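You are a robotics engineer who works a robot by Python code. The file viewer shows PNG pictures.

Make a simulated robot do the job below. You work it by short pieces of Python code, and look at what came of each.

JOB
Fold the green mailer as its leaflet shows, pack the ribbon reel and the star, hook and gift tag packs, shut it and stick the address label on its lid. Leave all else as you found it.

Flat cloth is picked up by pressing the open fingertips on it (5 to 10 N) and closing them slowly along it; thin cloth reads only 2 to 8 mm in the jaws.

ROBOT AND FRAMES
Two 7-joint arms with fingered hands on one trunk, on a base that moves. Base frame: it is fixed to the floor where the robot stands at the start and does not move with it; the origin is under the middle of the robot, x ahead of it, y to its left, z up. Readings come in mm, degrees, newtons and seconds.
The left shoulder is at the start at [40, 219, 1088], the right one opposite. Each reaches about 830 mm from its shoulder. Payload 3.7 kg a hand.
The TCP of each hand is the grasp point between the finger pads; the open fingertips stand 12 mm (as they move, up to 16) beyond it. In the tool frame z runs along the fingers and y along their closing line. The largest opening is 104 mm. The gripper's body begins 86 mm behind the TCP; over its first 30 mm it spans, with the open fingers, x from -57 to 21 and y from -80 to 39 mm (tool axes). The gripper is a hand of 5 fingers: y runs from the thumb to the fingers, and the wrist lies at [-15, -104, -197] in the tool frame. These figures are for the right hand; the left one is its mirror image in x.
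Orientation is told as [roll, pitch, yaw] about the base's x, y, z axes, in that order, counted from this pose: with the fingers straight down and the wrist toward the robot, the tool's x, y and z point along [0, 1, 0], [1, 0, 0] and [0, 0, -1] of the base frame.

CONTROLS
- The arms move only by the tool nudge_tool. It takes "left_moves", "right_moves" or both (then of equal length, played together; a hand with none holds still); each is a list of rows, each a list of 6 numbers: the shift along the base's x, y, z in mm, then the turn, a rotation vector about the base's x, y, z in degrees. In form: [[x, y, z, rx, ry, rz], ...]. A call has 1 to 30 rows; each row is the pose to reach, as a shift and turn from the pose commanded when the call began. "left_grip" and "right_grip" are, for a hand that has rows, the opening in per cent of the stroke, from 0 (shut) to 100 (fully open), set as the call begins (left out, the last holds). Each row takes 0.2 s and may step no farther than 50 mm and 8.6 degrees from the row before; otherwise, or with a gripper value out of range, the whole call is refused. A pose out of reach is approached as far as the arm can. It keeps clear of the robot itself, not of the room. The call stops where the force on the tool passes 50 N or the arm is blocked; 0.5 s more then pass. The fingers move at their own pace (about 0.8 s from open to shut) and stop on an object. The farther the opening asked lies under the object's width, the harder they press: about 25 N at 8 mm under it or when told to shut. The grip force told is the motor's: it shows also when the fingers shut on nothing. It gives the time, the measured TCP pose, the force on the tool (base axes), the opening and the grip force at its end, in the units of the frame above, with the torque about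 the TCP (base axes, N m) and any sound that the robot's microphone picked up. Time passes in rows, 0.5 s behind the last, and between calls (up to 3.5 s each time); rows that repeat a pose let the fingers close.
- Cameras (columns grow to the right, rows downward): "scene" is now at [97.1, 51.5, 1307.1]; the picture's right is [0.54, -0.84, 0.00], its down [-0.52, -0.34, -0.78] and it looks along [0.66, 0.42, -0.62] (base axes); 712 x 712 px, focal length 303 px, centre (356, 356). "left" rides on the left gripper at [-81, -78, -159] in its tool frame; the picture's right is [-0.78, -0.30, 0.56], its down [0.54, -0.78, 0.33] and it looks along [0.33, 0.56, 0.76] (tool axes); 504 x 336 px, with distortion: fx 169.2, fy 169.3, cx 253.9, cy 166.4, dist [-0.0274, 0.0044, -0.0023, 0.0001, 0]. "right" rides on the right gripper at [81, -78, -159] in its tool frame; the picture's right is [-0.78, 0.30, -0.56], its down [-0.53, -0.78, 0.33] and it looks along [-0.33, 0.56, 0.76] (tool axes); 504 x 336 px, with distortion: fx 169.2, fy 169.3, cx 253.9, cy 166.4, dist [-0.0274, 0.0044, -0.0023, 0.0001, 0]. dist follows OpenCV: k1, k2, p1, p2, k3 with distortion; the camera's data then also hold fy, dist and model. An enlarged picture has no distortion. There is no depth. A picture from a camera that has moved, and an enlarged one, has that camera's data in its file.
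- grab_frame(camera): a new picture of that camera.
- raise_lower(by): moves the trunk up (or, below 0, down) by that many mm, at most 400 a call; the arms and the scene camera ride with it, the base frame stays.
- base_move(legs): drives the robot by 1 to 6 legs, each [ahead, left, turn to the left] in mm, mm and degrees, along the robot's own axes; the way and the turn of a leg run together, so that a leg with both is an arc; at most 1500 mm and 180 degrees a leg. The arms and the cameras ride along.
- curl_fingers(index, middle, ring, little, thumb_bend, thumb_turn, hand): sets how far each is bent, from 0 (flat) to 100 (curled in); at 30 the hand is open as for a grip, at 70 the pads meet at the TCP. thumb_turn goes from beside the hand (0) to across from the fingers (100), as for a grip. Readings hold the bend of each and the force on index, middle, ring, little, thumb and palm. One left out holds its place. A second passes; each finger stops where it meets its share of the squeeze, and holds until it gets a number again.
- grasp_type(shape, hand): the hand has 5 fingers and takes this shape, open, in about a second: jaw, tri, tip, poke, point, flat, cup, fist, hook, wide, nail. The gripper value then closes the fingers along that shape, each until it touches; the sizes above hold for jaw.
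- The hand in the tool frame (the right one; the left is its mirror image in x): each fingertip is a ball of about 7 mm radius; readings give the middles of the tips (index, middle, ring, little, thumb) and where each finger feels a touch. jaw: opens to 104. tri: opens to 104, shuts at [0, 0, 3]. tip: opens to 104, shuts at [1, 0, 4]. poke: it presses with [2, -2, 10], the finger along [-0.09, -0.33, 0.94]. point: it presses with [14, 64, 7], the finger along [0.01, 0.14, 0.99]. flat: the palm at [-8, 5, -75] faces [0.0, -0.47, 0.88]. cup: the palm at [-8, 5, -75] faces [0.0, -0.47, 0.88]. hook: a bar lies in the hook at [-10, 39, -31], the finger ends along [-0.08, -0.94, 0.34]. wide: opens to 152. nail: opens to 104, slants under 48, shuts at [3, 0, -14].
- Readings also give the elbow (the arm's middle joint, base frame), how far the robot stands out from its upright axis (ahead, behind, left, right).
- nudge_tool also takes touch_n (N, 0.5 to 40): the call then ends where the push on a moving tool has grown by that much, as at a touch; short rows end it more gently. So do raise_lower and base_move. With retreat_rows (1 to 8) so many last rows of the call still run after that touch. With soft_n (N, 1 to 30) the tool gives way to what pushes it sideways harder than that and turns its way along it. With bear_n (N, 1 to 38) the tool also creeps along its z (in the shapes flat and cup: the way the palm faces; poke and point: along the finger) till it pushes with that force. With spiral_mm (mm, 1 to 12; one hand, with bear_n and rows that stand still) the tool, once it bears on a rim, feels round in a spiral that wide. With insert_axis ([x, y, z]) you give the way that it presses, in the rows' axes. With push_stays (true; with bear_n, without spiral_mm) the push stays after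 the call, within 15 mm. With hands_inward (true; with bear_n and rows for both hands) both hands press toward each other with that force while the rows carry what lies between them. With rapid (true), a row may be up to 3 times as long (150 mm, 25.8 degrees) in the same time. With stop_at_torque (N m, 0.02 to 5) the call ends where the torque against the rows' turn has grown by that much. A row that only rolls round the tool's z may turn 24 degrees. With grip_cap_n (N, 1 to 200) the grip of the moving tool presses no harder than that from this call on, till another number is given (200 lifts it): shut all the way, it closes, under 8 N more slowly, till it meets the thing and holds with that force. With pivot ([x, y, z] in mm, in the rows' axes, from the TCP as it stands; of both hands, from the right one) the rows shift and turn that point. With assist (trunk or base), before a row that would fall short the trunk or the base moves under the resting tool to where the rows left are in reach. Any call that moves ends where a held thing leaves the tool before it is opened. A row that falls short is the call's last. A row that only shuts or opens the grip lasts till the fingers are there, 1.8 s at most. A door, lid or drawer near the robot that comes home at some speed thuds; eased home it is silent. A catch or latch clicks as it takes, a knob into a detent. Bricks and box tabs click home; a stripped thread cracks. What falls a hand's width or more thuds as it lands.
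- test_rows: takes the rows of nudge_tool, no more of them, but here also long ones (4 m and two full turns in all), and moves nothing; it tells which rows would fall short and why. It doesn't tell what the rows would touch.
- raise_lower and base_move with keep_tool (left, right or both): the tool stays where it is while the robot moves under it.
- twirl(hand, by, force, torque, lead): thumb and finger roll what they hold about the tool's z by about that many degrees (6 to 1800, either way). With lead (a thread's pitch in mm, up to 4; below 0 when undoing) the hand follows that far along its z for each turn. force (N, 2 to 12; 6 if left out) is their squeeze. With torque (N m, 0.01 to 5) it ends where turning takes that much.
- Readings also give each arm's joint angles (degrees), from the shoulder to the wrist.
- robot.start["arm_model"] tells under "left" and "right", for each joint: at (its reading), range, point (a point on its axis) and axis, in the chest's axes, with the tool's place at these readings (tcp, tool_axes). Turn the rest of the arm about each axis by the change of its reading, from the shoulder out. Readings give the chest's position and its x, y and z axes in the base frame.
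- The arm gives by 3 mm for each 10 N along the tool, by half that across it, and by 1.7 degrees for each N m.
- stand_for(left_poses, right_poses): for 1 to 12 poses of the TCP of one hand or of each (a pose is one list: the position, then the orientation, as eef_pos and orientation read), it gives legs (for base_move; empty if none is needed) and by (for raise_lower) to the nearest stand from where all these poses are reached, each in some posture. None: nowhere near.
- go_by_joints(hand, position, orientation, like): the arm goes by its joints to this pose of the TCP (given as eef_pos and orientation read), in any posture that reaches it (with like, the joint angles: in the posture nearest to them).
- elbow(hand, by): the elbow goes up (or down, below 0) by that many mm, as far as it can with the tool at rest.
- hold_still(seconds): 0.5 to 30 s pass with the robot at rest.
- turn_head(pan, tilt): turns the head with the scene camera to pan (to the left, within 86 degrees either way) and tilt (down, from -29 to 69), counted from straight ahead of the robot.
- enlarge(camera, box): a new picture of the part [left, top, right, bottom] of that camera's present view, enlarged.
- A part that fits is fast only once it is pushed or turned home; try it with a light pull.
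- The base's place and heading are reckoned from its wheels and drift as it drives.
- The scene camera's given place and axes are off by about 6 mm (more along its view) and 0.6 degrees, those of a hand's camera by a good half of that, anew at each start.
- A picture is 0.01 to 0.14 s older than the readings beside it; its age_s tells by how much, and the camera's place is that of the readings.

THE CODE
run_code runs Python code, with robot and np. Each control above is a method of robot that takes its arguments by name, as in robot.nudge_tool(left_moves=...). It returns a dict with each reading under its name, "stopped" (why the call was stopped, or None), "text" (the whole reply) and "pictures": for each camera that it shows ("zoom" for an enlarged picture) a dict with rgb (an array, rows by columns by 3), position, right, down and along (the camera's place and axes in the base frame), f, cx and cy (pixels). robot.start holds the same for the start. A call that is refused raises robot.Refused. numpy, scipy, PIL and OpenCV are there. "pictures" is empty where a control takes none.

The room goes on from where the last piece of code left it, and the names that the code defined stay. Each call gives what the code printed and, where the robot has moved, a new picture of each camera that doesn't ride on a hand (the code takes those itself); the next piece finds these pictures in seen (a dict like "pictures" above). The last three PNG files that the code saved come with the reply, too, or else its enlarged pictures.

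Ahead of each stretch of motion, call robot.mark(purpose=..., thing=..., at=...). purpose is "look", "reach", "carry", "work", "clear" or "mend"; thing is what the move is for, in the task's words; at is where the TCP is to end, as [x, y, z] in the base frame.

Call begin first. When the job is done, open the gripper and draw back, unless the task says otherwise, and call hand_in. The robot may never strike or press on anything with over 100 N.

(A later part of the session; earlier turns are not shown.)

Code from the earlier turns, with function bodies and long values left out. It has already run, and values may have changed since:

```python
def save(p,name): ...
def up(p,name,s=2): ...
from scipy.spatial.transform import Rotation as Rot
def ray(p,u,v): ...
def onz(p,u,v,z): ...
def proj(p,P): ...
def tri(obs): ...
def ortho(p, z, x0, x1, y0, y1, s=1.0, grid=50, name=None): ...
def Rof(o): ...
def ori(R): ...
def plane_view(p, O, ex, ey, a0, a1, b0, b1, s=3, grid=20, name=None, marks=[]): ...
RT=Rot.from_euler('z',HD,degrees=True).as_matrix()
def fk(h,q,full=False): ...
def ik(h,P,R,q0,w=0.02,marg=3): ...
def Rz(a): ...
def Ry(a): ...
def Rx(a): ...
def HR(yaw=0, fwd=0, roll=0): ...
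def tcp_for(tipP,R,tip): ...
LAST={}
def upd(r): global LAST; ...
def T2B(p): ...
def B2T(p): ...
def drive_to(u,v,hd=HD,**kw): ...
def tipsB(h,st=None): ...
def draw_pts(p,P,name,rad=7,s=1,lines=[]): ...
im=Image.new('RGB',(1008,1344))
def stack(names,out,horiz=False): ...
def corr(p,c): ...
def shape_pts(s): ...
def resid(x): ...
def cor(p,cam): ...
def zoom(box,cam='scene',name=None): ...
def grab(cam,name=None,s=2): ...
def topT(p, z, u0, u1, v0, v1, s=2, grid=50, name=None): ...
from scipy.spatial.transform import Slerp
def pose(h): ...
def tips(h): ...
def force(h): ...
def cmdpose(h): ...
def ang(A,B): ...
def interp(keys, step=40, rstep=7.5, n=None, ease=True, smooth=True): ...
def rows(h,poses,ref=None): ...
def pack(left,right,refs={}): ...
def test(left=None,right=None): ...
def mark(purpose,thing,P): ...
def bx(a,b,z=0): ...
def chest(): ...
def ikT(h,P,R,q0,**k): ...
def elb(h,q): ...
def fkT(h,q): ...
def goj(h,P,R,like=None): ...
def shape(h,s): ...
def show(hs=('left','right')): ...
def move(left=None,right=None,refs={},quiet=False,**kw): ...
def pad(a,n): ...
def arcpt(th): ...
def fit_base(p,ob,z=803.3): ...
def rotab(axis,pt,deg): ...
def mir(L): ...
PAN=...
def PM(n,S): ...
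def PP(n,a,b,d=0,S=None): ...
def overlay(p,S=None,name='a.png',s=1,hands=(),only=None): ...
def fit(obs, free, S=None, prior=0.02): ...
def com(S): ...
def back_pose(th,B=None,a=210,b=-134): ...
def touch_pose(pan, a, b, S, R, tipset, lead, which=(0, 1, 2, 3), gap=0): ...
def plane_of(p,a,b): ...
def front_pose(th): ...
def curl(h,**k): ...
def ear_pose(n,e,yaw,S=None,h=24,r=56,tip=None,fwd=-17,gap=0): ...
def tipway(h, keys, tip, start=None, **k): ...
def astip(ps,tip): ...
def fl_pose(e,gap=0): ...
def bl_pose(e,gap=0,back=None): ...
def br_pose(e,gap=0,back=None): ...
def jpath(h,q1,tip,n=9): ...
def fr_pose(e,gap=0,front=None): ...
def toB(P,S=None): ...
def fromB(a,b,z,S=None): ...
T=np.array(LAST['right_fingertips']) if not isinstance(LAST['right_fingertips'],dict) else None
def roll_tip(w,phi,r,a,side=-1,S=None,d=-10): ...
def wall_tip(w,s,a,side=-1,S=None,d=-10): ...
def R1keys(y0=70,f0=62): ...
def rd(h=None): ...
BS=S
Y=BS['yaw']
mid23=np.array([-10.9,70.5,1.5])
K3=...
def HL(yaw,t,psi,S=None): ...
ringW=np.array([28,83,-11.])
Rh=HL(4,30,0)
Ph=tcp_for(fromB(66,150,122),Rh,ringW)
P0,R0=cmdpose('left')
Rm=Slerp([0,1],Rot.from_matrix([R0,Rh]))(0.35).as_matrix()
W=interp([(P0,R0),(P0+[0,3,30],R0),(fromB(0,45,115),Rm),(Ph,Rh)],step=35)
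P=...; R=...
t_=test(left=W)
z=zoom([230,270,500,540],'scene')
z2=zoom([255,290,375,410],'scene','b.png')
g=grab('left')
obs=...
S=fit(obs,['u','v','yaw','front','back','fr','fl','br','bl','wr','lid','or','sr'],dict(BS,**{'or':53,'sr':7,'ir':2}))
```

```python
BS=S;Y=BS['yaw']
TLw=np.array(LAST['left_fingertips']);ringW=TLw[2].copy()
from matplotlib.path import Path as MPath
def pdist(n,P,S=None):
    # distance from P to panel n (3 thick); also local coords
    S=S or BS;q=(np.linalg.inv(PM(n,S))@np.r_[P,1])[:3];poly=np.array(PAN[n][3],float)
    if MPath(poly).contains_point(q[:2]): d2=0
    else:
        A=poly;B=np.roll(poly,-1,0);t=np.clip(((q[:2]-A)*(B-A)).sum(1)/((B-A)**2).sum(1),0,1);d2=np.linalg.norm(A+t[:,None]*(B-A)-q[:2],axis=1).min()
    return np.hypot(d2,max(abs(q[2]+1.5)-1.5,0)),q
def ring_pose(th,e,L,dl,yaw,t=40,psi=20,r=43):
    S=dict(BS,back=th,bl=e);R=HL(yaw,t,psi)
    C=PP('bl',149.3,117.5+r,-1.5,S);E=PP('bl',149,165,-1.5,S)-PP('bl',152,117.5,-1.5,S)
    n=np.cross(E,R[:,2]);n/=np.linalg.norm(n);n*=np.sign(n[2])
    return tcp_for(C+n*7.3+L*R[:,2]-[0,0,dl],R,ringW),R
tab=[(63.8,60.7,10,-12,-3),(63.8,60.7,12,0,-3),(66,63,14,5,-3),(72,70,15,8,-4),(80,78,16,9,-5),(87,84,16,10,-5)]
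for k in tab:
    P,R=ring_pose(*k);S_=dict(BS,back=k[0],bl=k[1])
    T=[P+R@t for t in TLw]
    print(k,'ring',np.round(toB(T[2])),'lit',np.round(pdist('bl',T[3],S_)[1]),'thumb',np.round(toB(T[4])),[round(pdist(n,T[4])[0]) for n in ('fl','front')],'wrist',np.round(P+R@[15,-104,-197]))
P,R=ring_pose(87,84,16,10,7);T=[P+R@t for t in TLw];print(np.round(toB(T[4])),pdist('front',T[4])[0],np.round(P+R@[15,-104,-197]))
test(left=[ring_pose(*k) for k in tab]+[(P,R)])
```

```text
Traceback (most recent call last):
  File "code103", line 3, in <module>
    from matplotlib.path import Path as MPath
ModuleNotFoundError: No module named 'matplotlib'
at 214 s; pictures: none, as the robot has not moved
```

```python
import cv2
def pdist(n,P,S=None):
    S=S or BS;q=(np.linalg.inv(PM(n,S))@np.r_[P,1])[:3];poly=np.array(PAN[n][3],np.float32)
    d2=max(0,-cv2.pointPolygonTest(poly.reshape(-1,1,2),(float(q[0]),float(q[1])),True))
    return np.hypot(d2,max(abs(q[2]+1.5)-1.5,0)),q
def ring_pose(th,e,L,dl,yaw,t=40,psi=20,r=43):
    S=dict(BS,back=th,bl=e);R=HL(yaw,t,psi)
    C=PP('bl',149.3,117.5+r,-1.5,S);E=PP('bl',149,165,-1.5,S)-PP('bl',152,117.5,-1.5,S)
    n=np.cross(E,R[:,2]);n/=np.linalg.norm(n);n*=np.sign(n[2])
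    return tcp_for(C+n*7.3+L*R[:,2]-[0,0,dl],R,ringW),R
tab=[(63.8,60.7,10,-12,-3),(63.8,60.7,12,0,-3),(66,63,14,5,-3),(72,70,15,8,-4),(80,78,16,9,-5),(87,84,16,10,-5)]
for k in tab:
    P,R=ring_pose(*k);S_=dict(BS,back=k[0],bl=k[1])
    T=[P+R@t for t in TLw]
    print(k,'ring',np.round(toB(T[2])),np.round(pdist('bl',T[2],S_)[1]),'lit',np.round(pdist('bl',T[3],S_)[1]),'thumb',np.round(toB(T[4])),[round(pdist(n,T[4])[0]) for n in ('fl','front')],'wrist',np.round(P+R@[15,-104,-197]))
P,R=ring_pose(87,84,16,10,7);T=[P+R@t for t in TLw];print(np.round(toB(T[4])),pdist('front',T[4])[0],np.round(P+R@[15,-104,-197]))
test(left=[ring_pose(*k) for k in tab]+[(P,R)])
```

```text
(63.8, 60.7, 10, -12, -3) ring [ 75. 126.  91.] [159. 160.  12.] lit [156. 170. -10.] thumb [-83. 148.  68.] [21, 41] wrist [747. 464. 973.]
(63.8, 60.7, 12, 0, -3) ring [ 75. 125.  77.] [147. 154.  11.] lit [144. 164. -11.] thumb [-83. 146.  55.] [21, 36] wrist [746. 462. 960.]
(66, 63, 14, 5, -3) ring [ 71. 122.  71.] [141. 151.  11.] lit [138. 161. -11.] thumb [-87. 143.  49.] [20, 30] wrist [741. 461. 954.]
(72, 70, 15, 8, -4) ring [ 60. 116.  67.] [137. 153.  13.] lit [134. 159. -11.] thumb [-97. 141.  45.] [19, 23] wrist [734. 461. 950.]
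(80, 78, 16, 9, -5) ring [ 47. 110.  63.] [136. 156.  15.] lit [132. 160.  -9.] thumb [-109.  137.   41.] [19, 20] wrist [723. 461. 946.]
(87, 84, 16, 10, -5) ring [ 37. 105.  58.] [135. 160.  15.] lit [131. 161.  -9.] thumb [-120.  132.   36.] [23, 23] wrist [712. 461. 941.]
[-119.   99.   36.] 17.080881750590038 [668. 437. 941.]
TEST: every row is in reach
left fingertips at the last pose, as now bent (base frame): [[517.0, 625.0, 885.0], [518.0, 635.0, 874.0], [518.0, 648.0, 863.0], [509.0, 673.0, 860.0], [362.0, 602.0, 840.0]]
at 214 s; pictures: scene
```

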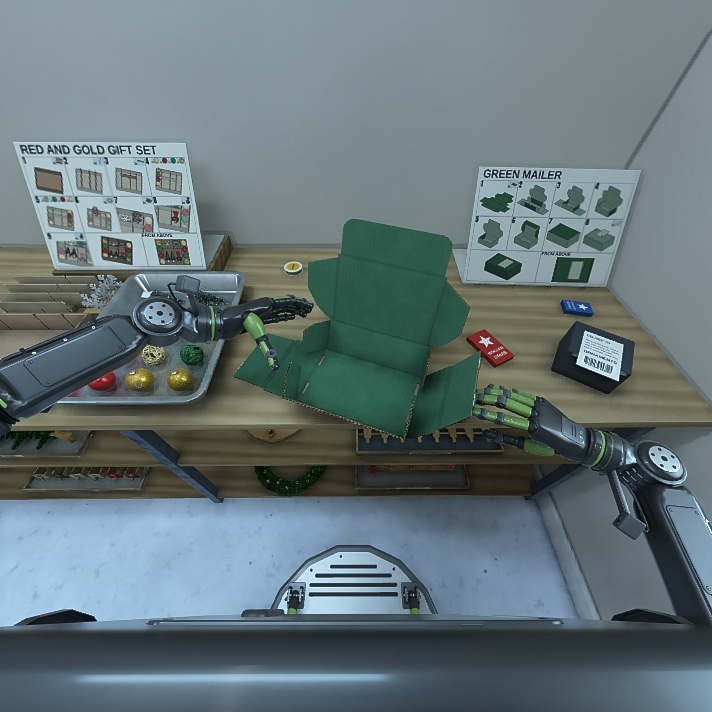

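```python
tab=[(63.8,60.7,10,-12,-3),(63.8,60.7,12,0,-3),(67,63,14,5,-3)]
W=interp([cmdpose('left')]+[ring_pose(*k,psi=15) for k in tab],step=12,rstep=4)
print(len(W))
mark('work','back wall of the mailer, by its left ear',W[-1][0])
r=move(left=W);print(LAST['left_fingertips'],LAST['left_finger forces'])
z2=zoom([255,290,375,410],'scene','b.png')
overlay(z2,dict(BS,back=67,bl=63),'a.png',hands=('left',))
```

```text
10
left P [748.7 250.  871.4] ori [-49.3 -11.7 -33.4] F [-0.3 -0.1  2.2] Tq [-0.02, -0.2, 0.02] w 151.2 ff [0.0, 0.1, 1.9, 0.0, 0.0, 0.0] q [48, 45, -63, 82, 128, -43, -23] elb [ 478.  595. 1016.]
[[-5.4, 82.9, -14.5], [11.0, 82.9, -13.6], [26.7, 84.4, -17.2], [45.0, 77.6, -36.5], [-0.3, -84.2, -15.0]] [0.0, 0.1, 1.9, 0.0, 0.0, 0.0]
at 218 s; pictures: scene, b.png, a.png
```

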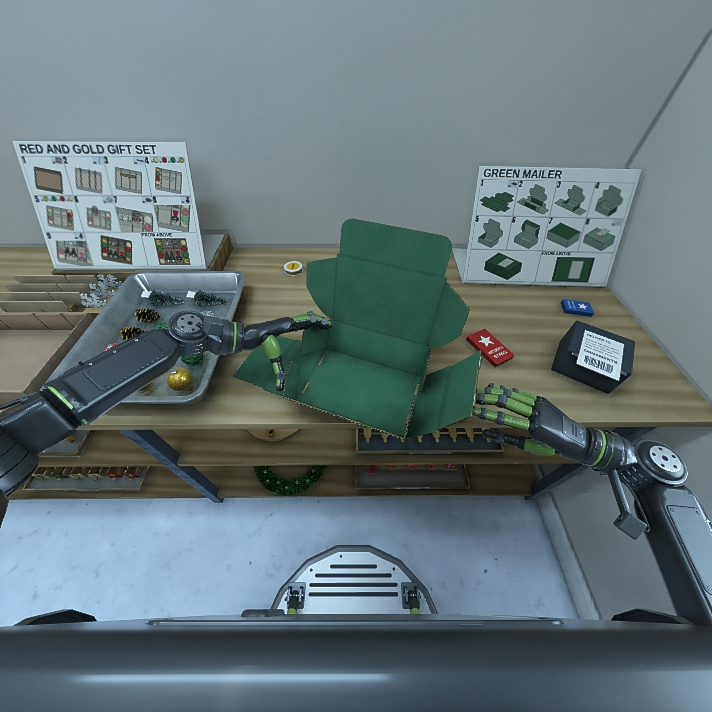

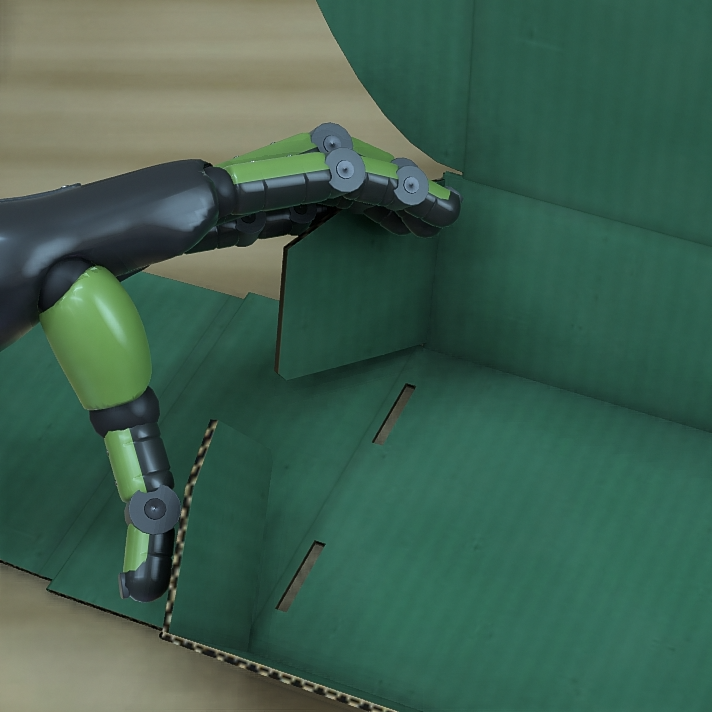

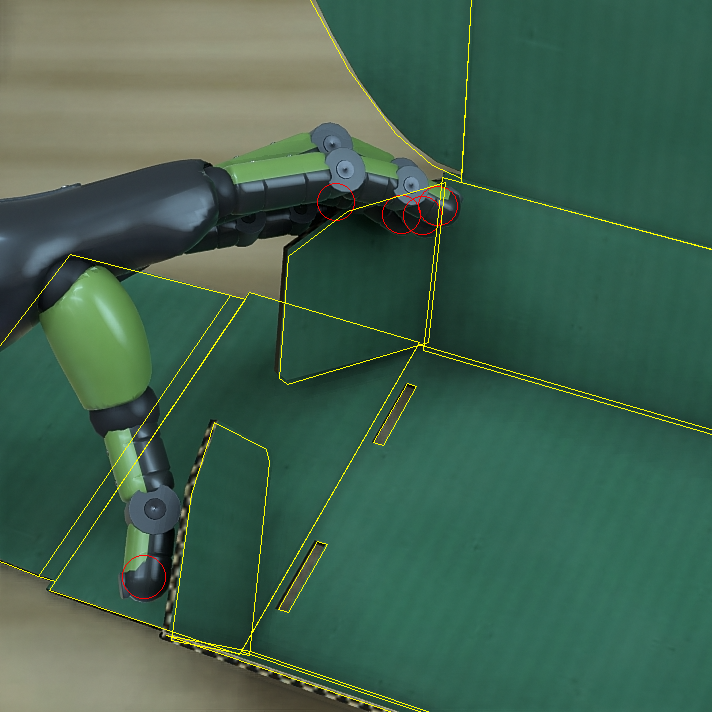

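```python
ringW=np.array([28,82.5,-16.2])
tab=[(72,69,15,5.5,-4),(79,77,16,6,-5),(85,83,16,6,-5)]
W=interp([cmdpose('left')]+[ring_pose(*k,psi=15,r=41) for k in tab],step=8,rstep=4)
print(len(W))
mark('work','back wall of the mailer, by its left ear',W[-1][0])
r=move(left=W);print(LAST['left_fingertips'],LAST['left_finger forces'])
z=zoom([230,270,500,540],'scene','b.png')
overlay(z,dict(BS,back=85,bl=83),'a.png',hands=('left',))
```

```text
6
left P [712.4 251.1 859.6] ori [-48.9 -11.6 -36. ] F [-0.1 -0.   1.9] Tq [-0.02, -0.22, 0.05] w 151.2 ff [0.1, 0.0, 1.8, 0.3, 0.0, 0.0] q [44, 48, -62, 88, 127, -42, -24] elb [ 458.  606. 1011.]
[[-5.4, 82.9, -14.5], [11.0, 82.9, -13.6], [28.5, 83.0, -17.6], [47.2, 80.1, -41.6], [-0.3, -84.2, -15.0]] [0.1, 0.0, 1.8, 0.3, 0.0, 0.0]
at 219 s; pictures: scene, b.png, a.png
```

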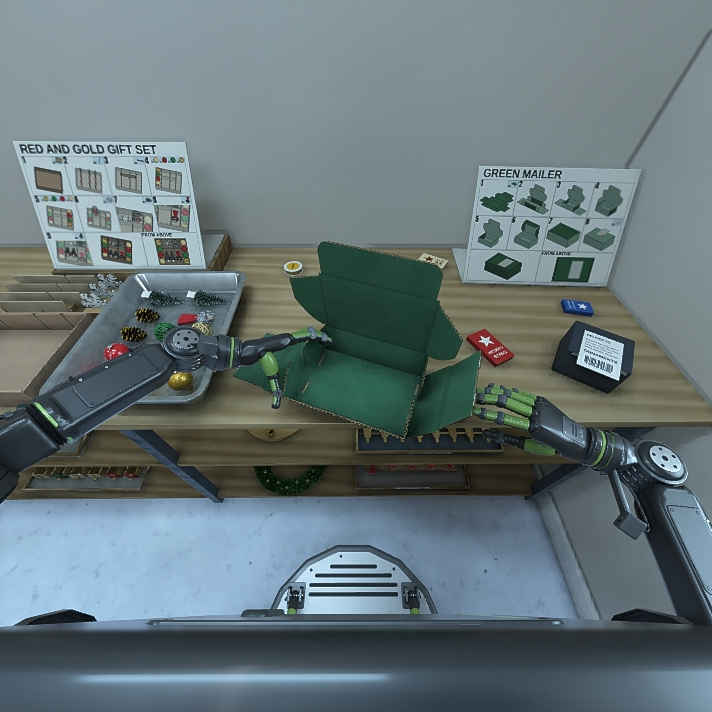

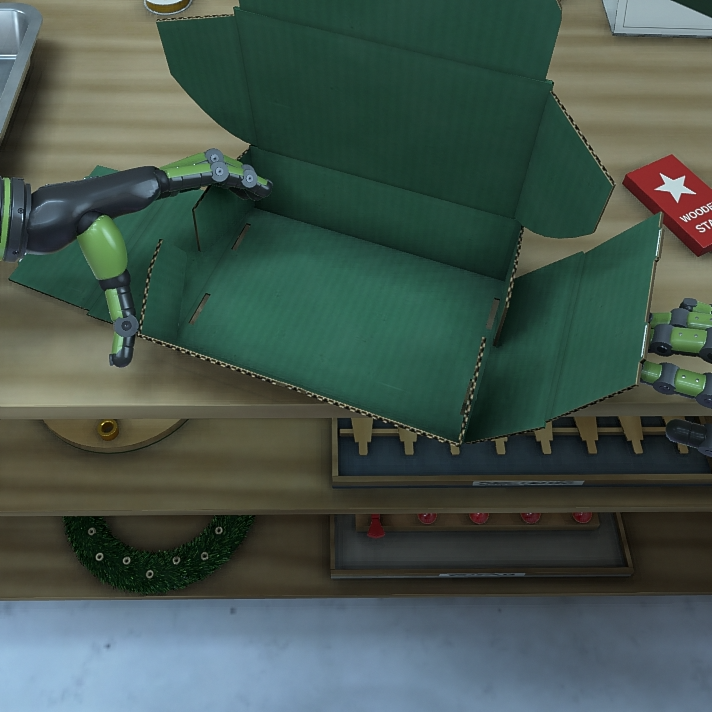

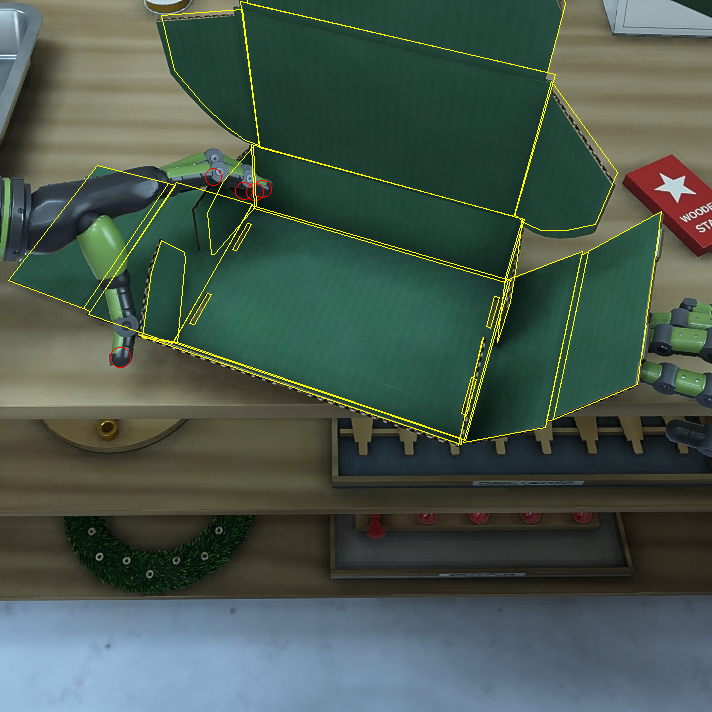

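```python
obs=[(z,'front',-154,117.5,(141,336)),(z,'front',-154,-117.5,(461,444)),(z,'fl',-136,191,(162,240)),
(z,'back',154,-117.5,(523,225)),(z,'br',82,-189,(498,346)),(z,'back',154,117.5,(250,146)),(z,'bl',136,191,(194,210)),(z,'bl',82.5,189.5,(198,250)),(z,'wr',275,-177.5,(613,187)),(z,'lid',305,-109.5,(552,82)),(z,'lid',305,109.5,(236,10)),
(z,'il',-72,279.5,(10,281)),(z,'ir',72,-279.5,(660,213)),(z,'ir',-72,-279.5,(638,385))]
S=fit(obs,['u','v','yaw','back','br','bl','wr','lid'],dict(BS,back=87,bl=70))
z2=zoom([255,300,375,420],'scene','b.png')
overlay(z2,S,'a.png',hands=('left',))
print([np.round(toB(t,S)) for t in tips('left')],[np.round(pdist('bl',t,S)[1]) for t in tips('left')])
print([l for l in LAST['text'].split('\n') if 'left' in l])
```

```text
{'u': 721.8, 'v': 143.5, 'yaw': -21.2, 'back': 87.5, 'br': 83.0, 'bl': 71.5, 'wr': 39.2, 'lid': 8.4} res [-1.1 -0.9 -0.1  0.8 -0.4  0.7  1.3 -2.4 -0.1  0.5  0.   1.2 -2.1 -0.2  1.8  1.  -0.8 -1.6  0.7  2.  -0.2 -0.4 -0.9 -1.   2.3 -0.9 -0.3 -0. ]
[array([30., 84., 86.]), array([35., 93., 74.]), array([ 41., 107.,  63.]), array([ 46., 137.,  64.]), array([-126.,  129.,   49.])] [array([163., 155.,  47.]), array([151., 153.,  36.]), array([141., 151.,  21.]), array([142., 156.,  -9.]), array([119., 317.,  53.])]
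['left_eef_pos: [433.1, 618.9, 859.6]', 'left_orientation: [-48.9, -11.6, -0.4]', 'left_ft_force: [-0.1, -0.1, 1.9]', 'left_ft_torque: [0.11, -0.19, 0.05]', 'left_gripper_width: 151.2', 'left_gripper_force: 0.1', 'left_shape: wide', 'left_bend: [14.0, 16.0, 13.0, 0.0, 0.0, 100.0]', 'left_finger forces: [0.1, 0.0, 1.8, 0.3, 0.0, 0.0]', 'left_fingertips: [[-5.4, 82.9, -14.5], [11.0, 82.9, -13.6], [28.5, 83.0, -17.6], [47.2, 80.1, -41.6], [-0.3, -84.2, -15.0]]', 'left_touch: [-, -, [34.6, 75.6, -38.9], -, -]', 'left_joint angles: [44.5, 48.4, -62.2, 88.4, 126.8, -41.7, -23.9]', 'left_elbow: [19.3, 759.2, 1011.0]', "left joints allow a turn about the tool's z of: [90.0, -190.0]", 'trunk travel left (down, up): [-403.0, 68.0]']
at 219 s; pictures: b.png, a.png
```

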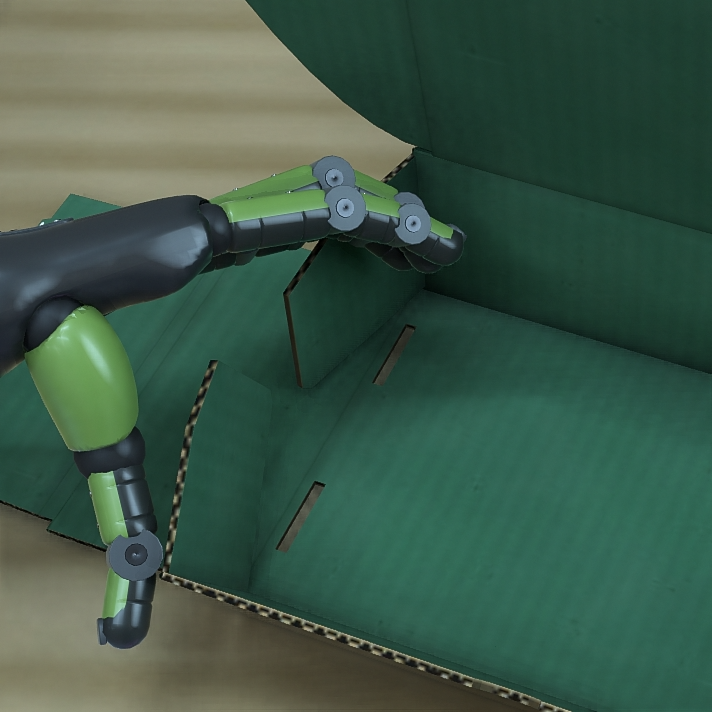

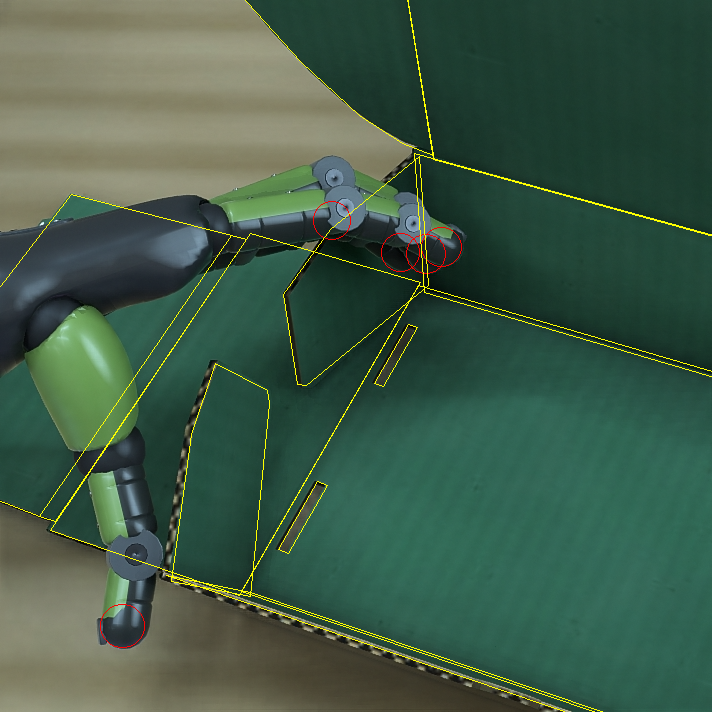

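```python
BS=S
def ray(p,uv):
    d=p['along']+p['right']*(uv[0]-p['cx'])/p['f']+p['down']*(uv[1]-p['cy'])/p['f']
    return B2T(p['position']),RT.T@(d/np.linalg.norm(d))
def on_tool_plane(p,uv,h,x0):
    o,d=ray(p,uv);P,R=pose(h);o=R.T@(o-P);d=R.T@d;t=(x0-o[0])/d[0];return o+t*d
for nm,uv,x0 in (('tip',(125,625),-0.3),('IP',(135,553),-9),('MCP',(110,452),0),('base',(58,322),0),('idx tip',(443,247),-5.4),('idx DIP',(413,224),-13),('idx PIP',(345,207),-15),('idx MCP',(212,228),-8)):
    q=on_tool_plane(z2,uv,'left',x0);P,R=pose('left');print(nm,np.round(q),np.round(toB(P+R@q)))
```

```text
tip [ -0. -84. -15.] [-126.  129.   49.]
IP [ -9. -65. -29.] [-110.  130.   68.]
MCP [  0. -45. -54.] [-86. 150.  82.]
base [  0. -24. -94.] [-64. 175. 112.]
idx tip [ -5.  83. -14.] [30. 84. 86.]
idx DIP [-13.  79. -29.] [ 25.  92. 100.]
idx PIP [-15.  66. -51.] [ 13. 110. 113.]
idx MCP [ -8.  31. -79.] [-16. 144. 119.]
at 219 s; pictures: none, as the robot has not moved
```

```python
z3=zoom([465,375,565,475],'scene','b.png')
draw_pts(z3,list(tipsB('right')),'a.png')
print(LAST['right_bend'],LAST['right_fingertips'])
```

```text
[24.0, 23.0, 23.0, 25.0, 70.0, 100.0] [[7.4, 67.5, -0.7], [-11.1, 70.8, 2.2], [-27.3, 69.5, -3.3], [-45.9, 60.3, -20.5], [0.3, -8.5, 3.5]]
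at 219 s; pictures: b.png, a.png
```

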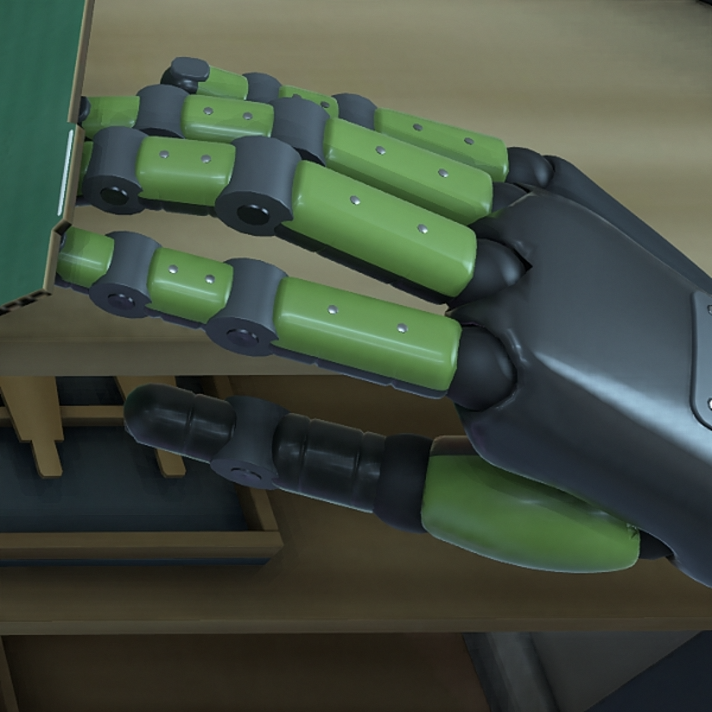

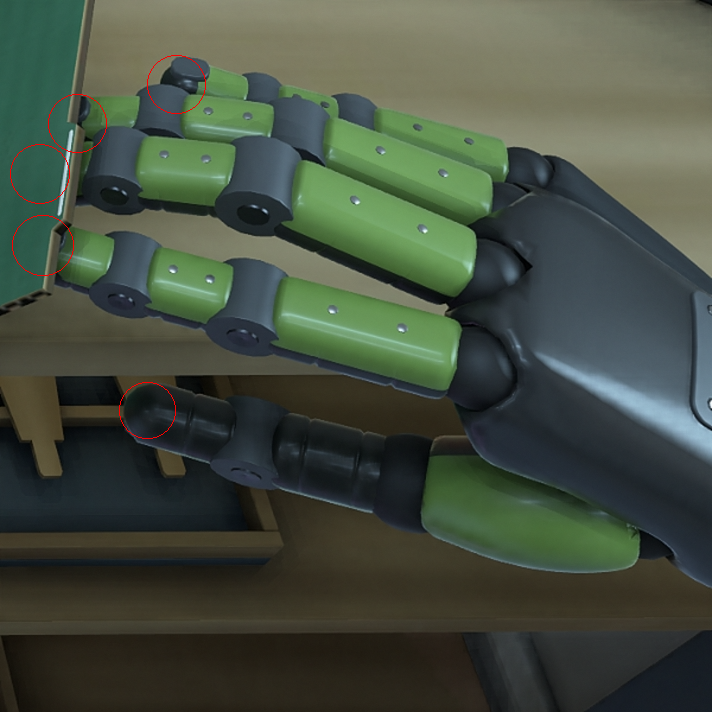

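```python
def thumb_pts(bend):
    a=[np.interp(bend,[0,30,70,100],v) for v in ([-28,-19,-3,12],[-39,-20,12,45],[-54,-22,26,80])]
    tip=np.array([0,np.interp(bend,[0,15,30,50,70,100],[-84,-73,-60,-35,-8.5,36]),np.interp(bend,[0,15,30,50,70,100],[-15,-5,2,6,3.5,-34])])
    pts=[tip]
    for L,an in zip((24,32,45),a[::-1]): pts.append(pts[-1]-L*np.array([0,np.sin(np.radians(an)),np.cos(np.radians(an))]))
    return np.array(pts)
pivT=np.array([28.5,78,-38.]);P0,R0=cmdpose('left');PIV=P0+R0@pivT;print(toB(PIV))
def Lpose(yaw,t,psi,d=(0,0,0)):
    R=HL(yaw,t,psi);return PIV+Rz(BS['yaw'])@np.array(d,float)-R@pivT,R
def thumb_vs_ear(ps,bend,th,e=75.6):
    P,R=ps;S=dict(BS,front=th,fl=e);T=thumb_pts(bend)
    E=np.array([PP('fl',-np.interp(r,[0,47.5,73.5],[152,149,136]),117.5+r,-1.5,S) for r in range(74)])
    ss=np.arange(0,57);A=np.array([P+R@np.array([np.interp(s,[0,24,56],T[:3,i]) for i in range(3)]) for s in ss])
    # crossing with the ear's plane
    M=np.linalg.inv(PM('fl',S));q=(M[:3,:3]@A.T).T+M[:3,3];i=np.abs(q[:,2]+1.5).argmin()
    d=(A[min(i+1,56)]-A[max(i-1,0)]);d/=np.linalg.norm(d)
    j=np.argmin([np.linalg.norm(np.cross(x-A[i],d)) for x in E]);n=np.cross(d,E[min(j+1,73)]-E[max(j-1,0)]);n/=np.linalg.norm(n);n*=np.sign(n[2])
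    return dict(L=int(ss[i]),r=int(j),gap=round(float((A[i]-E[j])@n-8),1),n=np.round(Rz(-BS['yaw'])@n,2),tip=np.round(toB(A[0])))
for yaw in (-10,-14):
  for psi in (0,4,8):
    ps=Lpose(yaw,26,psi);print(yaw,psi,thumb_vs_ear(ps,33,61),thumb_vs_ear(ps,68,88),np.round(ps[0]+ps[1]@[15,-104,-197]))
```

```text
[ 37.7 123.4  75.4]
-10 0 {'L': 38, 'r': 34, 'gap': 11.1, 'n': array([-0.3, -0.3,  0.9]), 'tip': array([-103.,   98.,   83.])} {'L': 36, 'r': 13, 'gap': 14.3, 'n': array([ 0.1, -0.4,  0.9]), 'tip': array([-59.,  90.,  83.])} [717. 456. 961.]
-10 4 {'L': 29, 'r': 27, 'gap': 3.1, 'n': array([-0.3, -0.3,  0.9]), 'tip': array([-104.,  103.,   75.])} {'L': 32, 'r': 12, 'gap': 7.1, 'n': array([ 0.1, -0.4,  0.9]), 'tip': array([-60.,  93.,  77.])} [719. 461. 949.]
-10 8 {'L': 21, 'r': 22, 'gap': -5.3, 'n': array([-0.3, -0.3,  0.9]), 'tip': array([-104.,  107.,   66.])} {'L': 28, 'r': 13, 'gap': -0.0, 'n': array([ 0.1, -0.4,  0.9]), 'tip': array([-61.,  96.,  71.])} [722. 466. 938.]
-14 0 {'L': 23, 'r': 26, 'gap': 8.8, 'n': array([-0.3, -0.3,  0.9]), 'tip': array([-104.,  108.,   83.])} {'L': 28, 'r': 12, 'gap': 11.1, 'n': array([ 0.1, -0.4,  0.9]), 'tip': array([-61.,  96.,  83.])} [732. 462. 961.]
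-14 4 {'L': 14, 'r': 18, 'gap': 0.4, 'n': array([-0.3, -0.3,  0.9]), 'tip': array([-105.,  113.,   75.])} {'L': 24, 'r': 13, 'gap': 4.3, 'n': array([ 0.1, -0.4,  0.9]), 'tip': array([-62., 100.,  77.])} [734. 467. 949.]
-14 8 {'L': 5, 'r': 13, 'gap': -8.4, 'n': array([-0.3, -0.3,  0.9]), 'tip': array([-105.,  117.,   66.])} {'L': 20, 'r': 14, 'gap': -2.5, 'n': array([ 0.1, -0.3,  0.9]), 'tip': array([-63., 103.,  71.])} [738. 471. 938.]
at 219 s; pictures: none, as the robot has not moved
```

```python
keys=[cmdpose('left'),Lpose(-10,33,6,(0,0,-0.3)),Lpose(-11,25,-2,(0,0,-0.5))]
W=interp(keys,step=15,rstep=4)
T0=thumb_pts(0)
for P,R in W:
    print([round(min(pdist(n,P+R@t)[0] for n in ('fl','front'))) for t in T0],np.round(toB(P+R@pivT)))
for bend in (15,22,27,33):
    print(bend,thumb_vs_ear(Lpose(-11,25,-2),bend,61),thumb_vs_ear(Lpose(-11,25,8.5),bend,61))
for bend in (68,73,78): print(bend,thumb_vs_ear(Lpose(-11,25,8.5),bend,88))
t_=test(left=W)
```

```text
[19, 14, 22, 50] [ 38. 124.  75.]
[17, 14, 24, 53] [ 37. 124.  75.]
[16, 16, 26, 55] [ 38. 123.  75.]
[19, 20, 28, 57] [ 38. 124.  75.]
[24, 24, 30, 59] [ 38. 124.  75.]
[30, 29, 33, 60] [ 38. 124.  75.]
[33, 31, 34, 61] [ 38. 123.  75.]
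15 {'L': 28, 'r': 26, 'gap': 18.8, 'n': array([-0.4, -0.1,  0.9]), 'tip': array([-118.,  109.,   92.])} {'L': 0, 'r': 0, 'gap': -3.7, 'n': array([-0.4, -0.2,  0.9]), 'tip': array([-119.,  121.,   67.])}
22 {'L': 32, 'r': 30, 'gap': 17.0, 'n': array([-0.4, -0.2,  0.9]), 'tip': array([-113.,  105.,   90.])} {'L': 3, 'r': 1, 'gap': -5.3, 'n': array([-0.3, -0.3,  0.9]), 'tip': array([-114.,  116.,   66.])}
27 {'L': 35, 'r': 33, 'gap': 16.0, 'n': array([-0.4, -0.2,  0.9]), 'tip': array([-109.,  102.,   89.])} {'L': 10, 'r': 10, 'gap': -6.0, 'n': array([-0.3, -0.3,  0.9]), 'tip': array([-110.,  113.,   66.])}
33 {'L': 38, 'r': 37, 'gap': 14.7, 'n': array([-0.4, -0.2,  0.9]), 'tip': array([-103.,   99.,   88.])} {'L': 16, 'r': 19, 'gap': -6.7, 'n': array([-0.3, -0.3,  0.9]), 'tip': array([-104.,  110.,   66.])}
68 {'L': 25, 'r': 13, 'gap': -1.3, 'n': array([ 0.1, -0.4,  0.9]), 'tip': array([-61.,  98.,  71.])}
73 {'L': 25, 'r': 17, 'gap': 0.4, 'n': array([ 0.1, -0.4,  0.9]), 'tip': array([-54.,  99.,  74.])}
78 {'L': 24, 'r': 23, 'gap': 2.5, 'n': array([ 0.1, -0.3,  1. ]), 'tip': array([-46., 103.,  78.])}
TEST: every row is in reach
left fingertips at the last pose, as now bent (base frame): [[518.0, 630.0, 899.0], [517.0, 636.0, 884.0], [516.0, 647.0, 870.0], [511.0, 676.0, 863.0], [351.0, 622.0, 901.0]]
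at 219 s; pictures: scene
```

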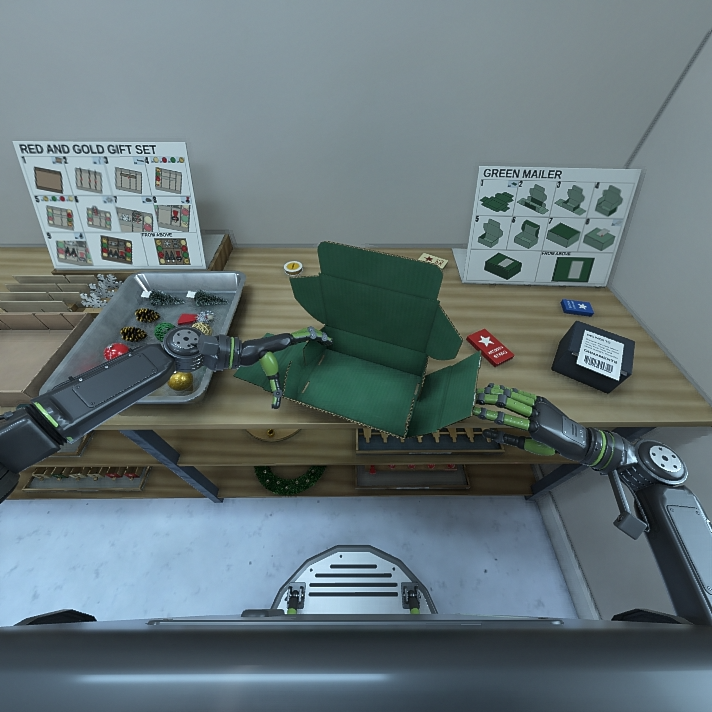

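```python
mark('reach','front left ear of the mailer',W[-1][0])
r=move(left=W);print(LAST['left_fingertips'],LAST['left_finger forces'])
r=curl('left',thumb_bend=37)
print([l for l in LAST['text'].split('\n') if 'touch' in l])
z2=zoom([255,300,375,420],'scene','b.png')
overlay(z2,BS,'a.png',hands=('left',))
```

```text
left P [711.6 246.2 891.9] ori [-65.1   1.9 -31.7] F [-0.2  0.2  2.1] Tq [-0.03, -0.2, -0.02] w 151.2 ff [0.1, 0.1, 3.4, 3.0, 0.1, 0.0] q [48, 47, -65, 84, 134, -48, -8] elb [ 471.  600. 1023.]
[[-5.4, 82.9, -14.5], [11.0, 82.9, -13.6], [27.3, 82.8, -17.0], [46.2, 76.7, -38.4], [-0.3, -84.2, -15.0]] [0.1, 0.1, 3.4, 3.0, 0.1, 0.0]
None [14.0, 16.0, 13.0, 0.0, 32.0, 100.0] [[-5.4, 82.9, -14.5], [11.0, 82.9, -13.6], [26.8, 84.0, -17.0], [45.6, 78.8, -39.2], [13.8, -49.1, 2.8]] [0.1, 0.1, 3.5, 1.6, 0.0, 0.0]
['left_touch: [-, -, [33.9, 81.0, -35.2], [44.6, 77.9, -33.7], -]']
at 223 s; pictures: scene, b.png, a.png
```

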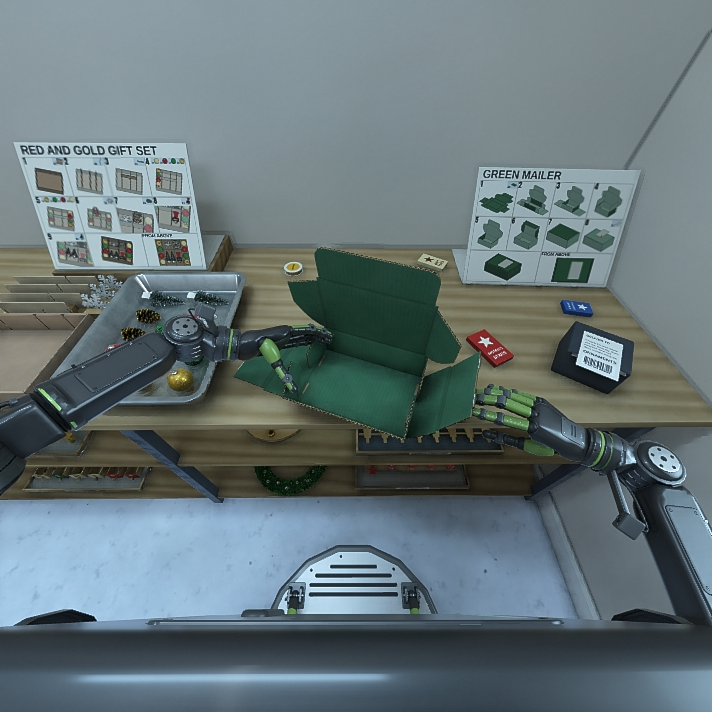

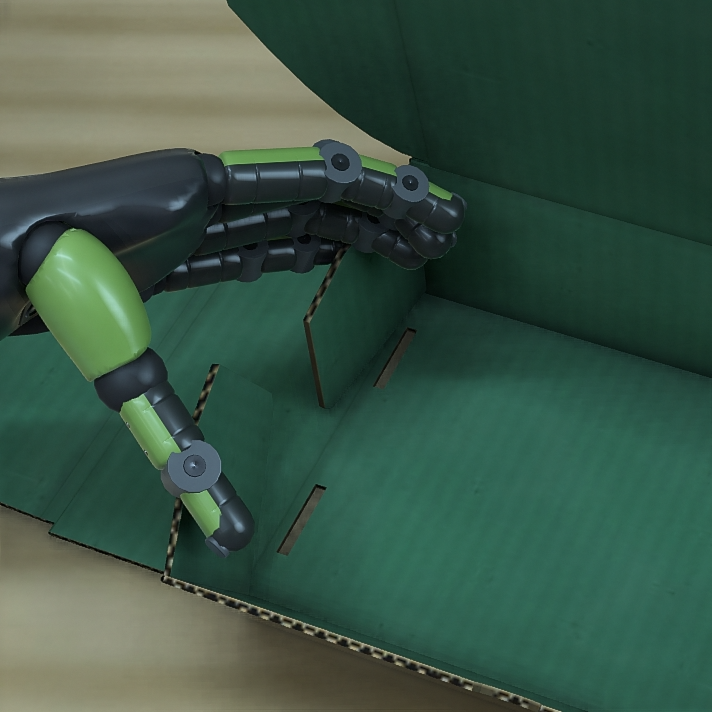

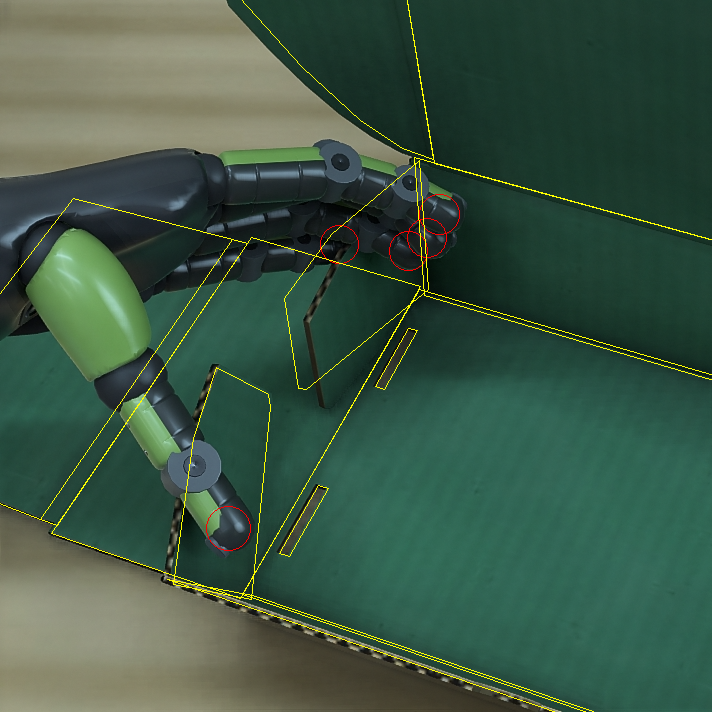

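```python
z=zoom([230,255,500,525],'scene','b.png')
S=fit([(z2,'back',154,117.5,(412,160)),(z2,'bl',136,191,(307,321)),(z2,'bl',82.5,189.5,(324,407)),(z2,'fl',-136,191,(215,366)),(z2,'front',-154,117.5,(167,578),-1.5),(z2,'base',57,114,(411,331)),(z2,'base',-57,114,(283,553))],['u','v','back','bl','front','fl'],BS)
overlay(z,S,'a.png',hands=('left',))
print([np.round(toB(t,S)) for t in tips('left')])
for nm,uv,x0 in (('tip',(232,527),13.8),('IP',(194,465),1.5),('MCP',(135,380),6),('base',(45,250),0)):
    q=on_tool_plane(z2,uv,'left',x0);P,R=pose('left');print(nm,np.round(q),np.round(toB(P+R@q)))
```

```text
{'u': 721.8, 'v': 144.0, 'back': 89.2, 'bl': 80.8, 'front': 62.4, 'fl': 74.7} res [-1.3  1.7 -0.1 -1.6  0.8  0.4  0.1 -1.4 -0.4  0.6  0.9 -1.6  0.3  1.8]
[array([37., 87., 97.]), array([38., 93., 82.]), array([ 40., 102.,  69.]), array([ 40., 131.,  61.]), array([-95., 104.,  77.])]
tip [ 14. -48.   3.] [-94. 103.  76.]
IP [  2. -45. -18.] [-88. 116.  96.]
MCP [  6. -34. -50.] [-71. 145. 106.]
base [  0. -22. -99.] [-50. 184. 131.]
at 223 s; pictures: b.png, a.png
```

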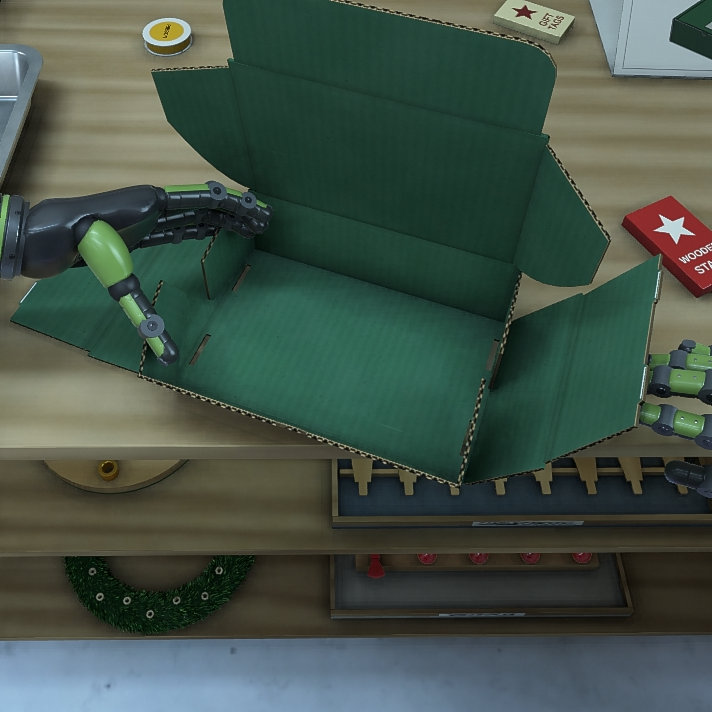

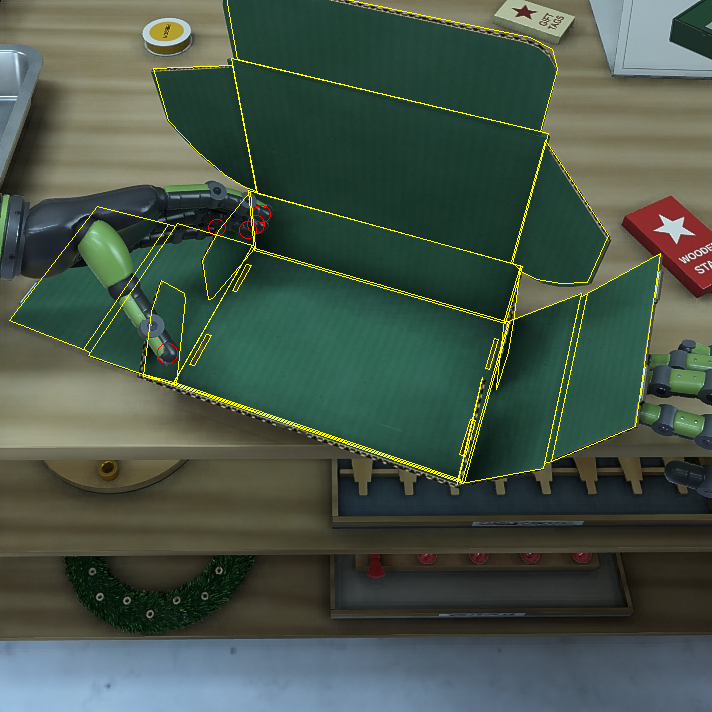

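```python
BS=dict(S,back=89.5)
def touches(h): print([l for l in LAST['text'].split('\n') if l.startswith(h+'_touch')],LAST[h+'_finger forces'],LAST[h+'_bend'],LAST[h+'_fingertips'][4])
W=interp([cmdpose('left'),Lpose(-11,25,2,(0,0,-0.5))],n=3,ease=False)
mark('work','front wall of the mailer, by its left ear',W[-1][0])
r=move(left=W);touches('left')
if 1.0<LAST['left_finger forces'][4]<12:
    r=curl('left',thumb_bend=52);touches('left');show(['left'])
z2=zoom([255,300,375,420],'scene','b.png')
overlay(z2,BS,'a.png',hands=('left',))
```

```text
left P [710.6 248.5 885.9] ori [-64.8  -2.  -33. ] F [-0.3  0.1  3.8] Tq [0.03, -0.33, 0.08] w 122.9 ff [0.0, 0.0, 4.0, 2.0, 0.1, 0.0] q [46, 46, -62, 83, 136, -50, -15] elb [ 468.  600. 1010.]
['left_touch: [-, -, [34.3, 80.1, -36.0], [44.0, 78.0, -34.7], -]'] [0.0, 0.0, 4.0, 2.0, 0.1, 0.0] [14.0, 16.0, 12.0, 0.0, 32.0, 100.0] [17.1, -52.9, 0.2]
at 224 s; pictures: scene, b.png, a.png
```

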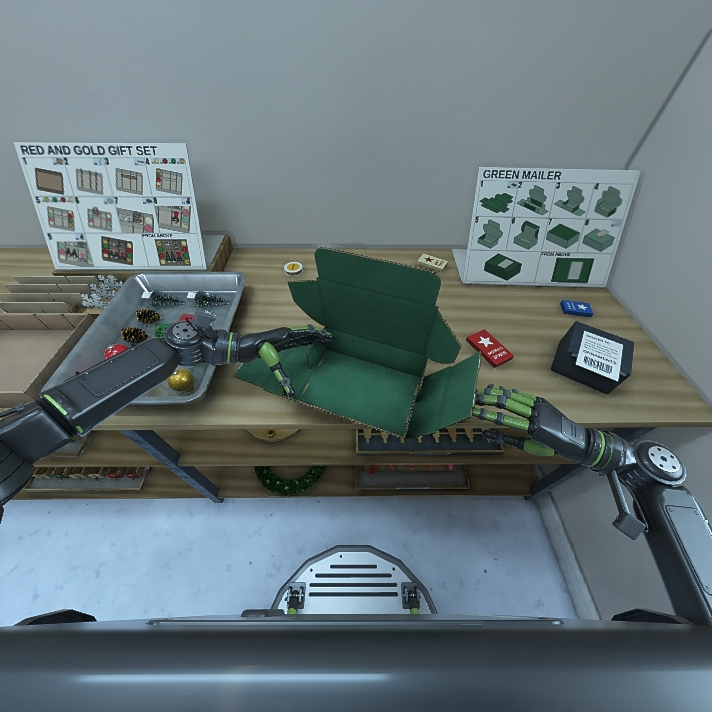

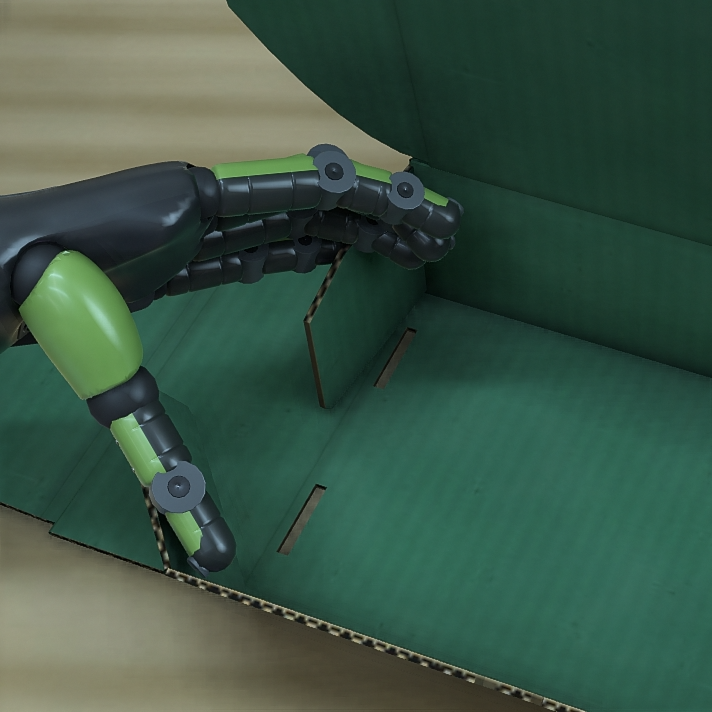

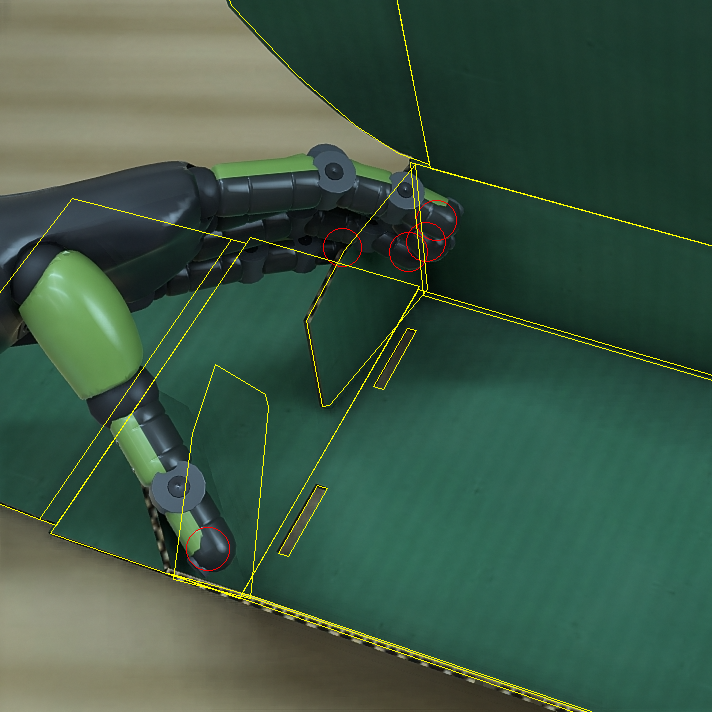

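```python
z3=zoom([258,350,318,410],'scene','b.png')
im=np.clip((z3['rgb'].astype(float)/255)**0.7*300,0,255).astype(np.uint8);save(im,'b.png')
g=grab('left')
overlay(g,dict(BS,fl=55,front=65),'c.png',s=2,hands=('left',),only=('fl','front','base'))
overlay(z3,dict(BS,fl=55,front=65),'a.png',hands=('left',),only=('fl','front','base'))
print([np.round(toB(t)) for t in tips('left')])
```

```text
Traceback (most recent call last):
  File "code115", line 2, in <module>
    im=np.clip((z3['rgb'].astype(float)/255)**0.7*300,0,255).astype(np.uint8);save(im,'b.png')
                                                                              ~~~~^^^^^^^^^^^^
  File "code1", line 4, in save
    Image.fromarray(p['rgb']).save(name)
                    ~^^^^^^^
IndexError: only integers, slices (`:`), ellipsis (`...`), numpy.newaxis (`None`) and integer or boolean arrays are valid indices
at 224 s; pictures: b.png
```

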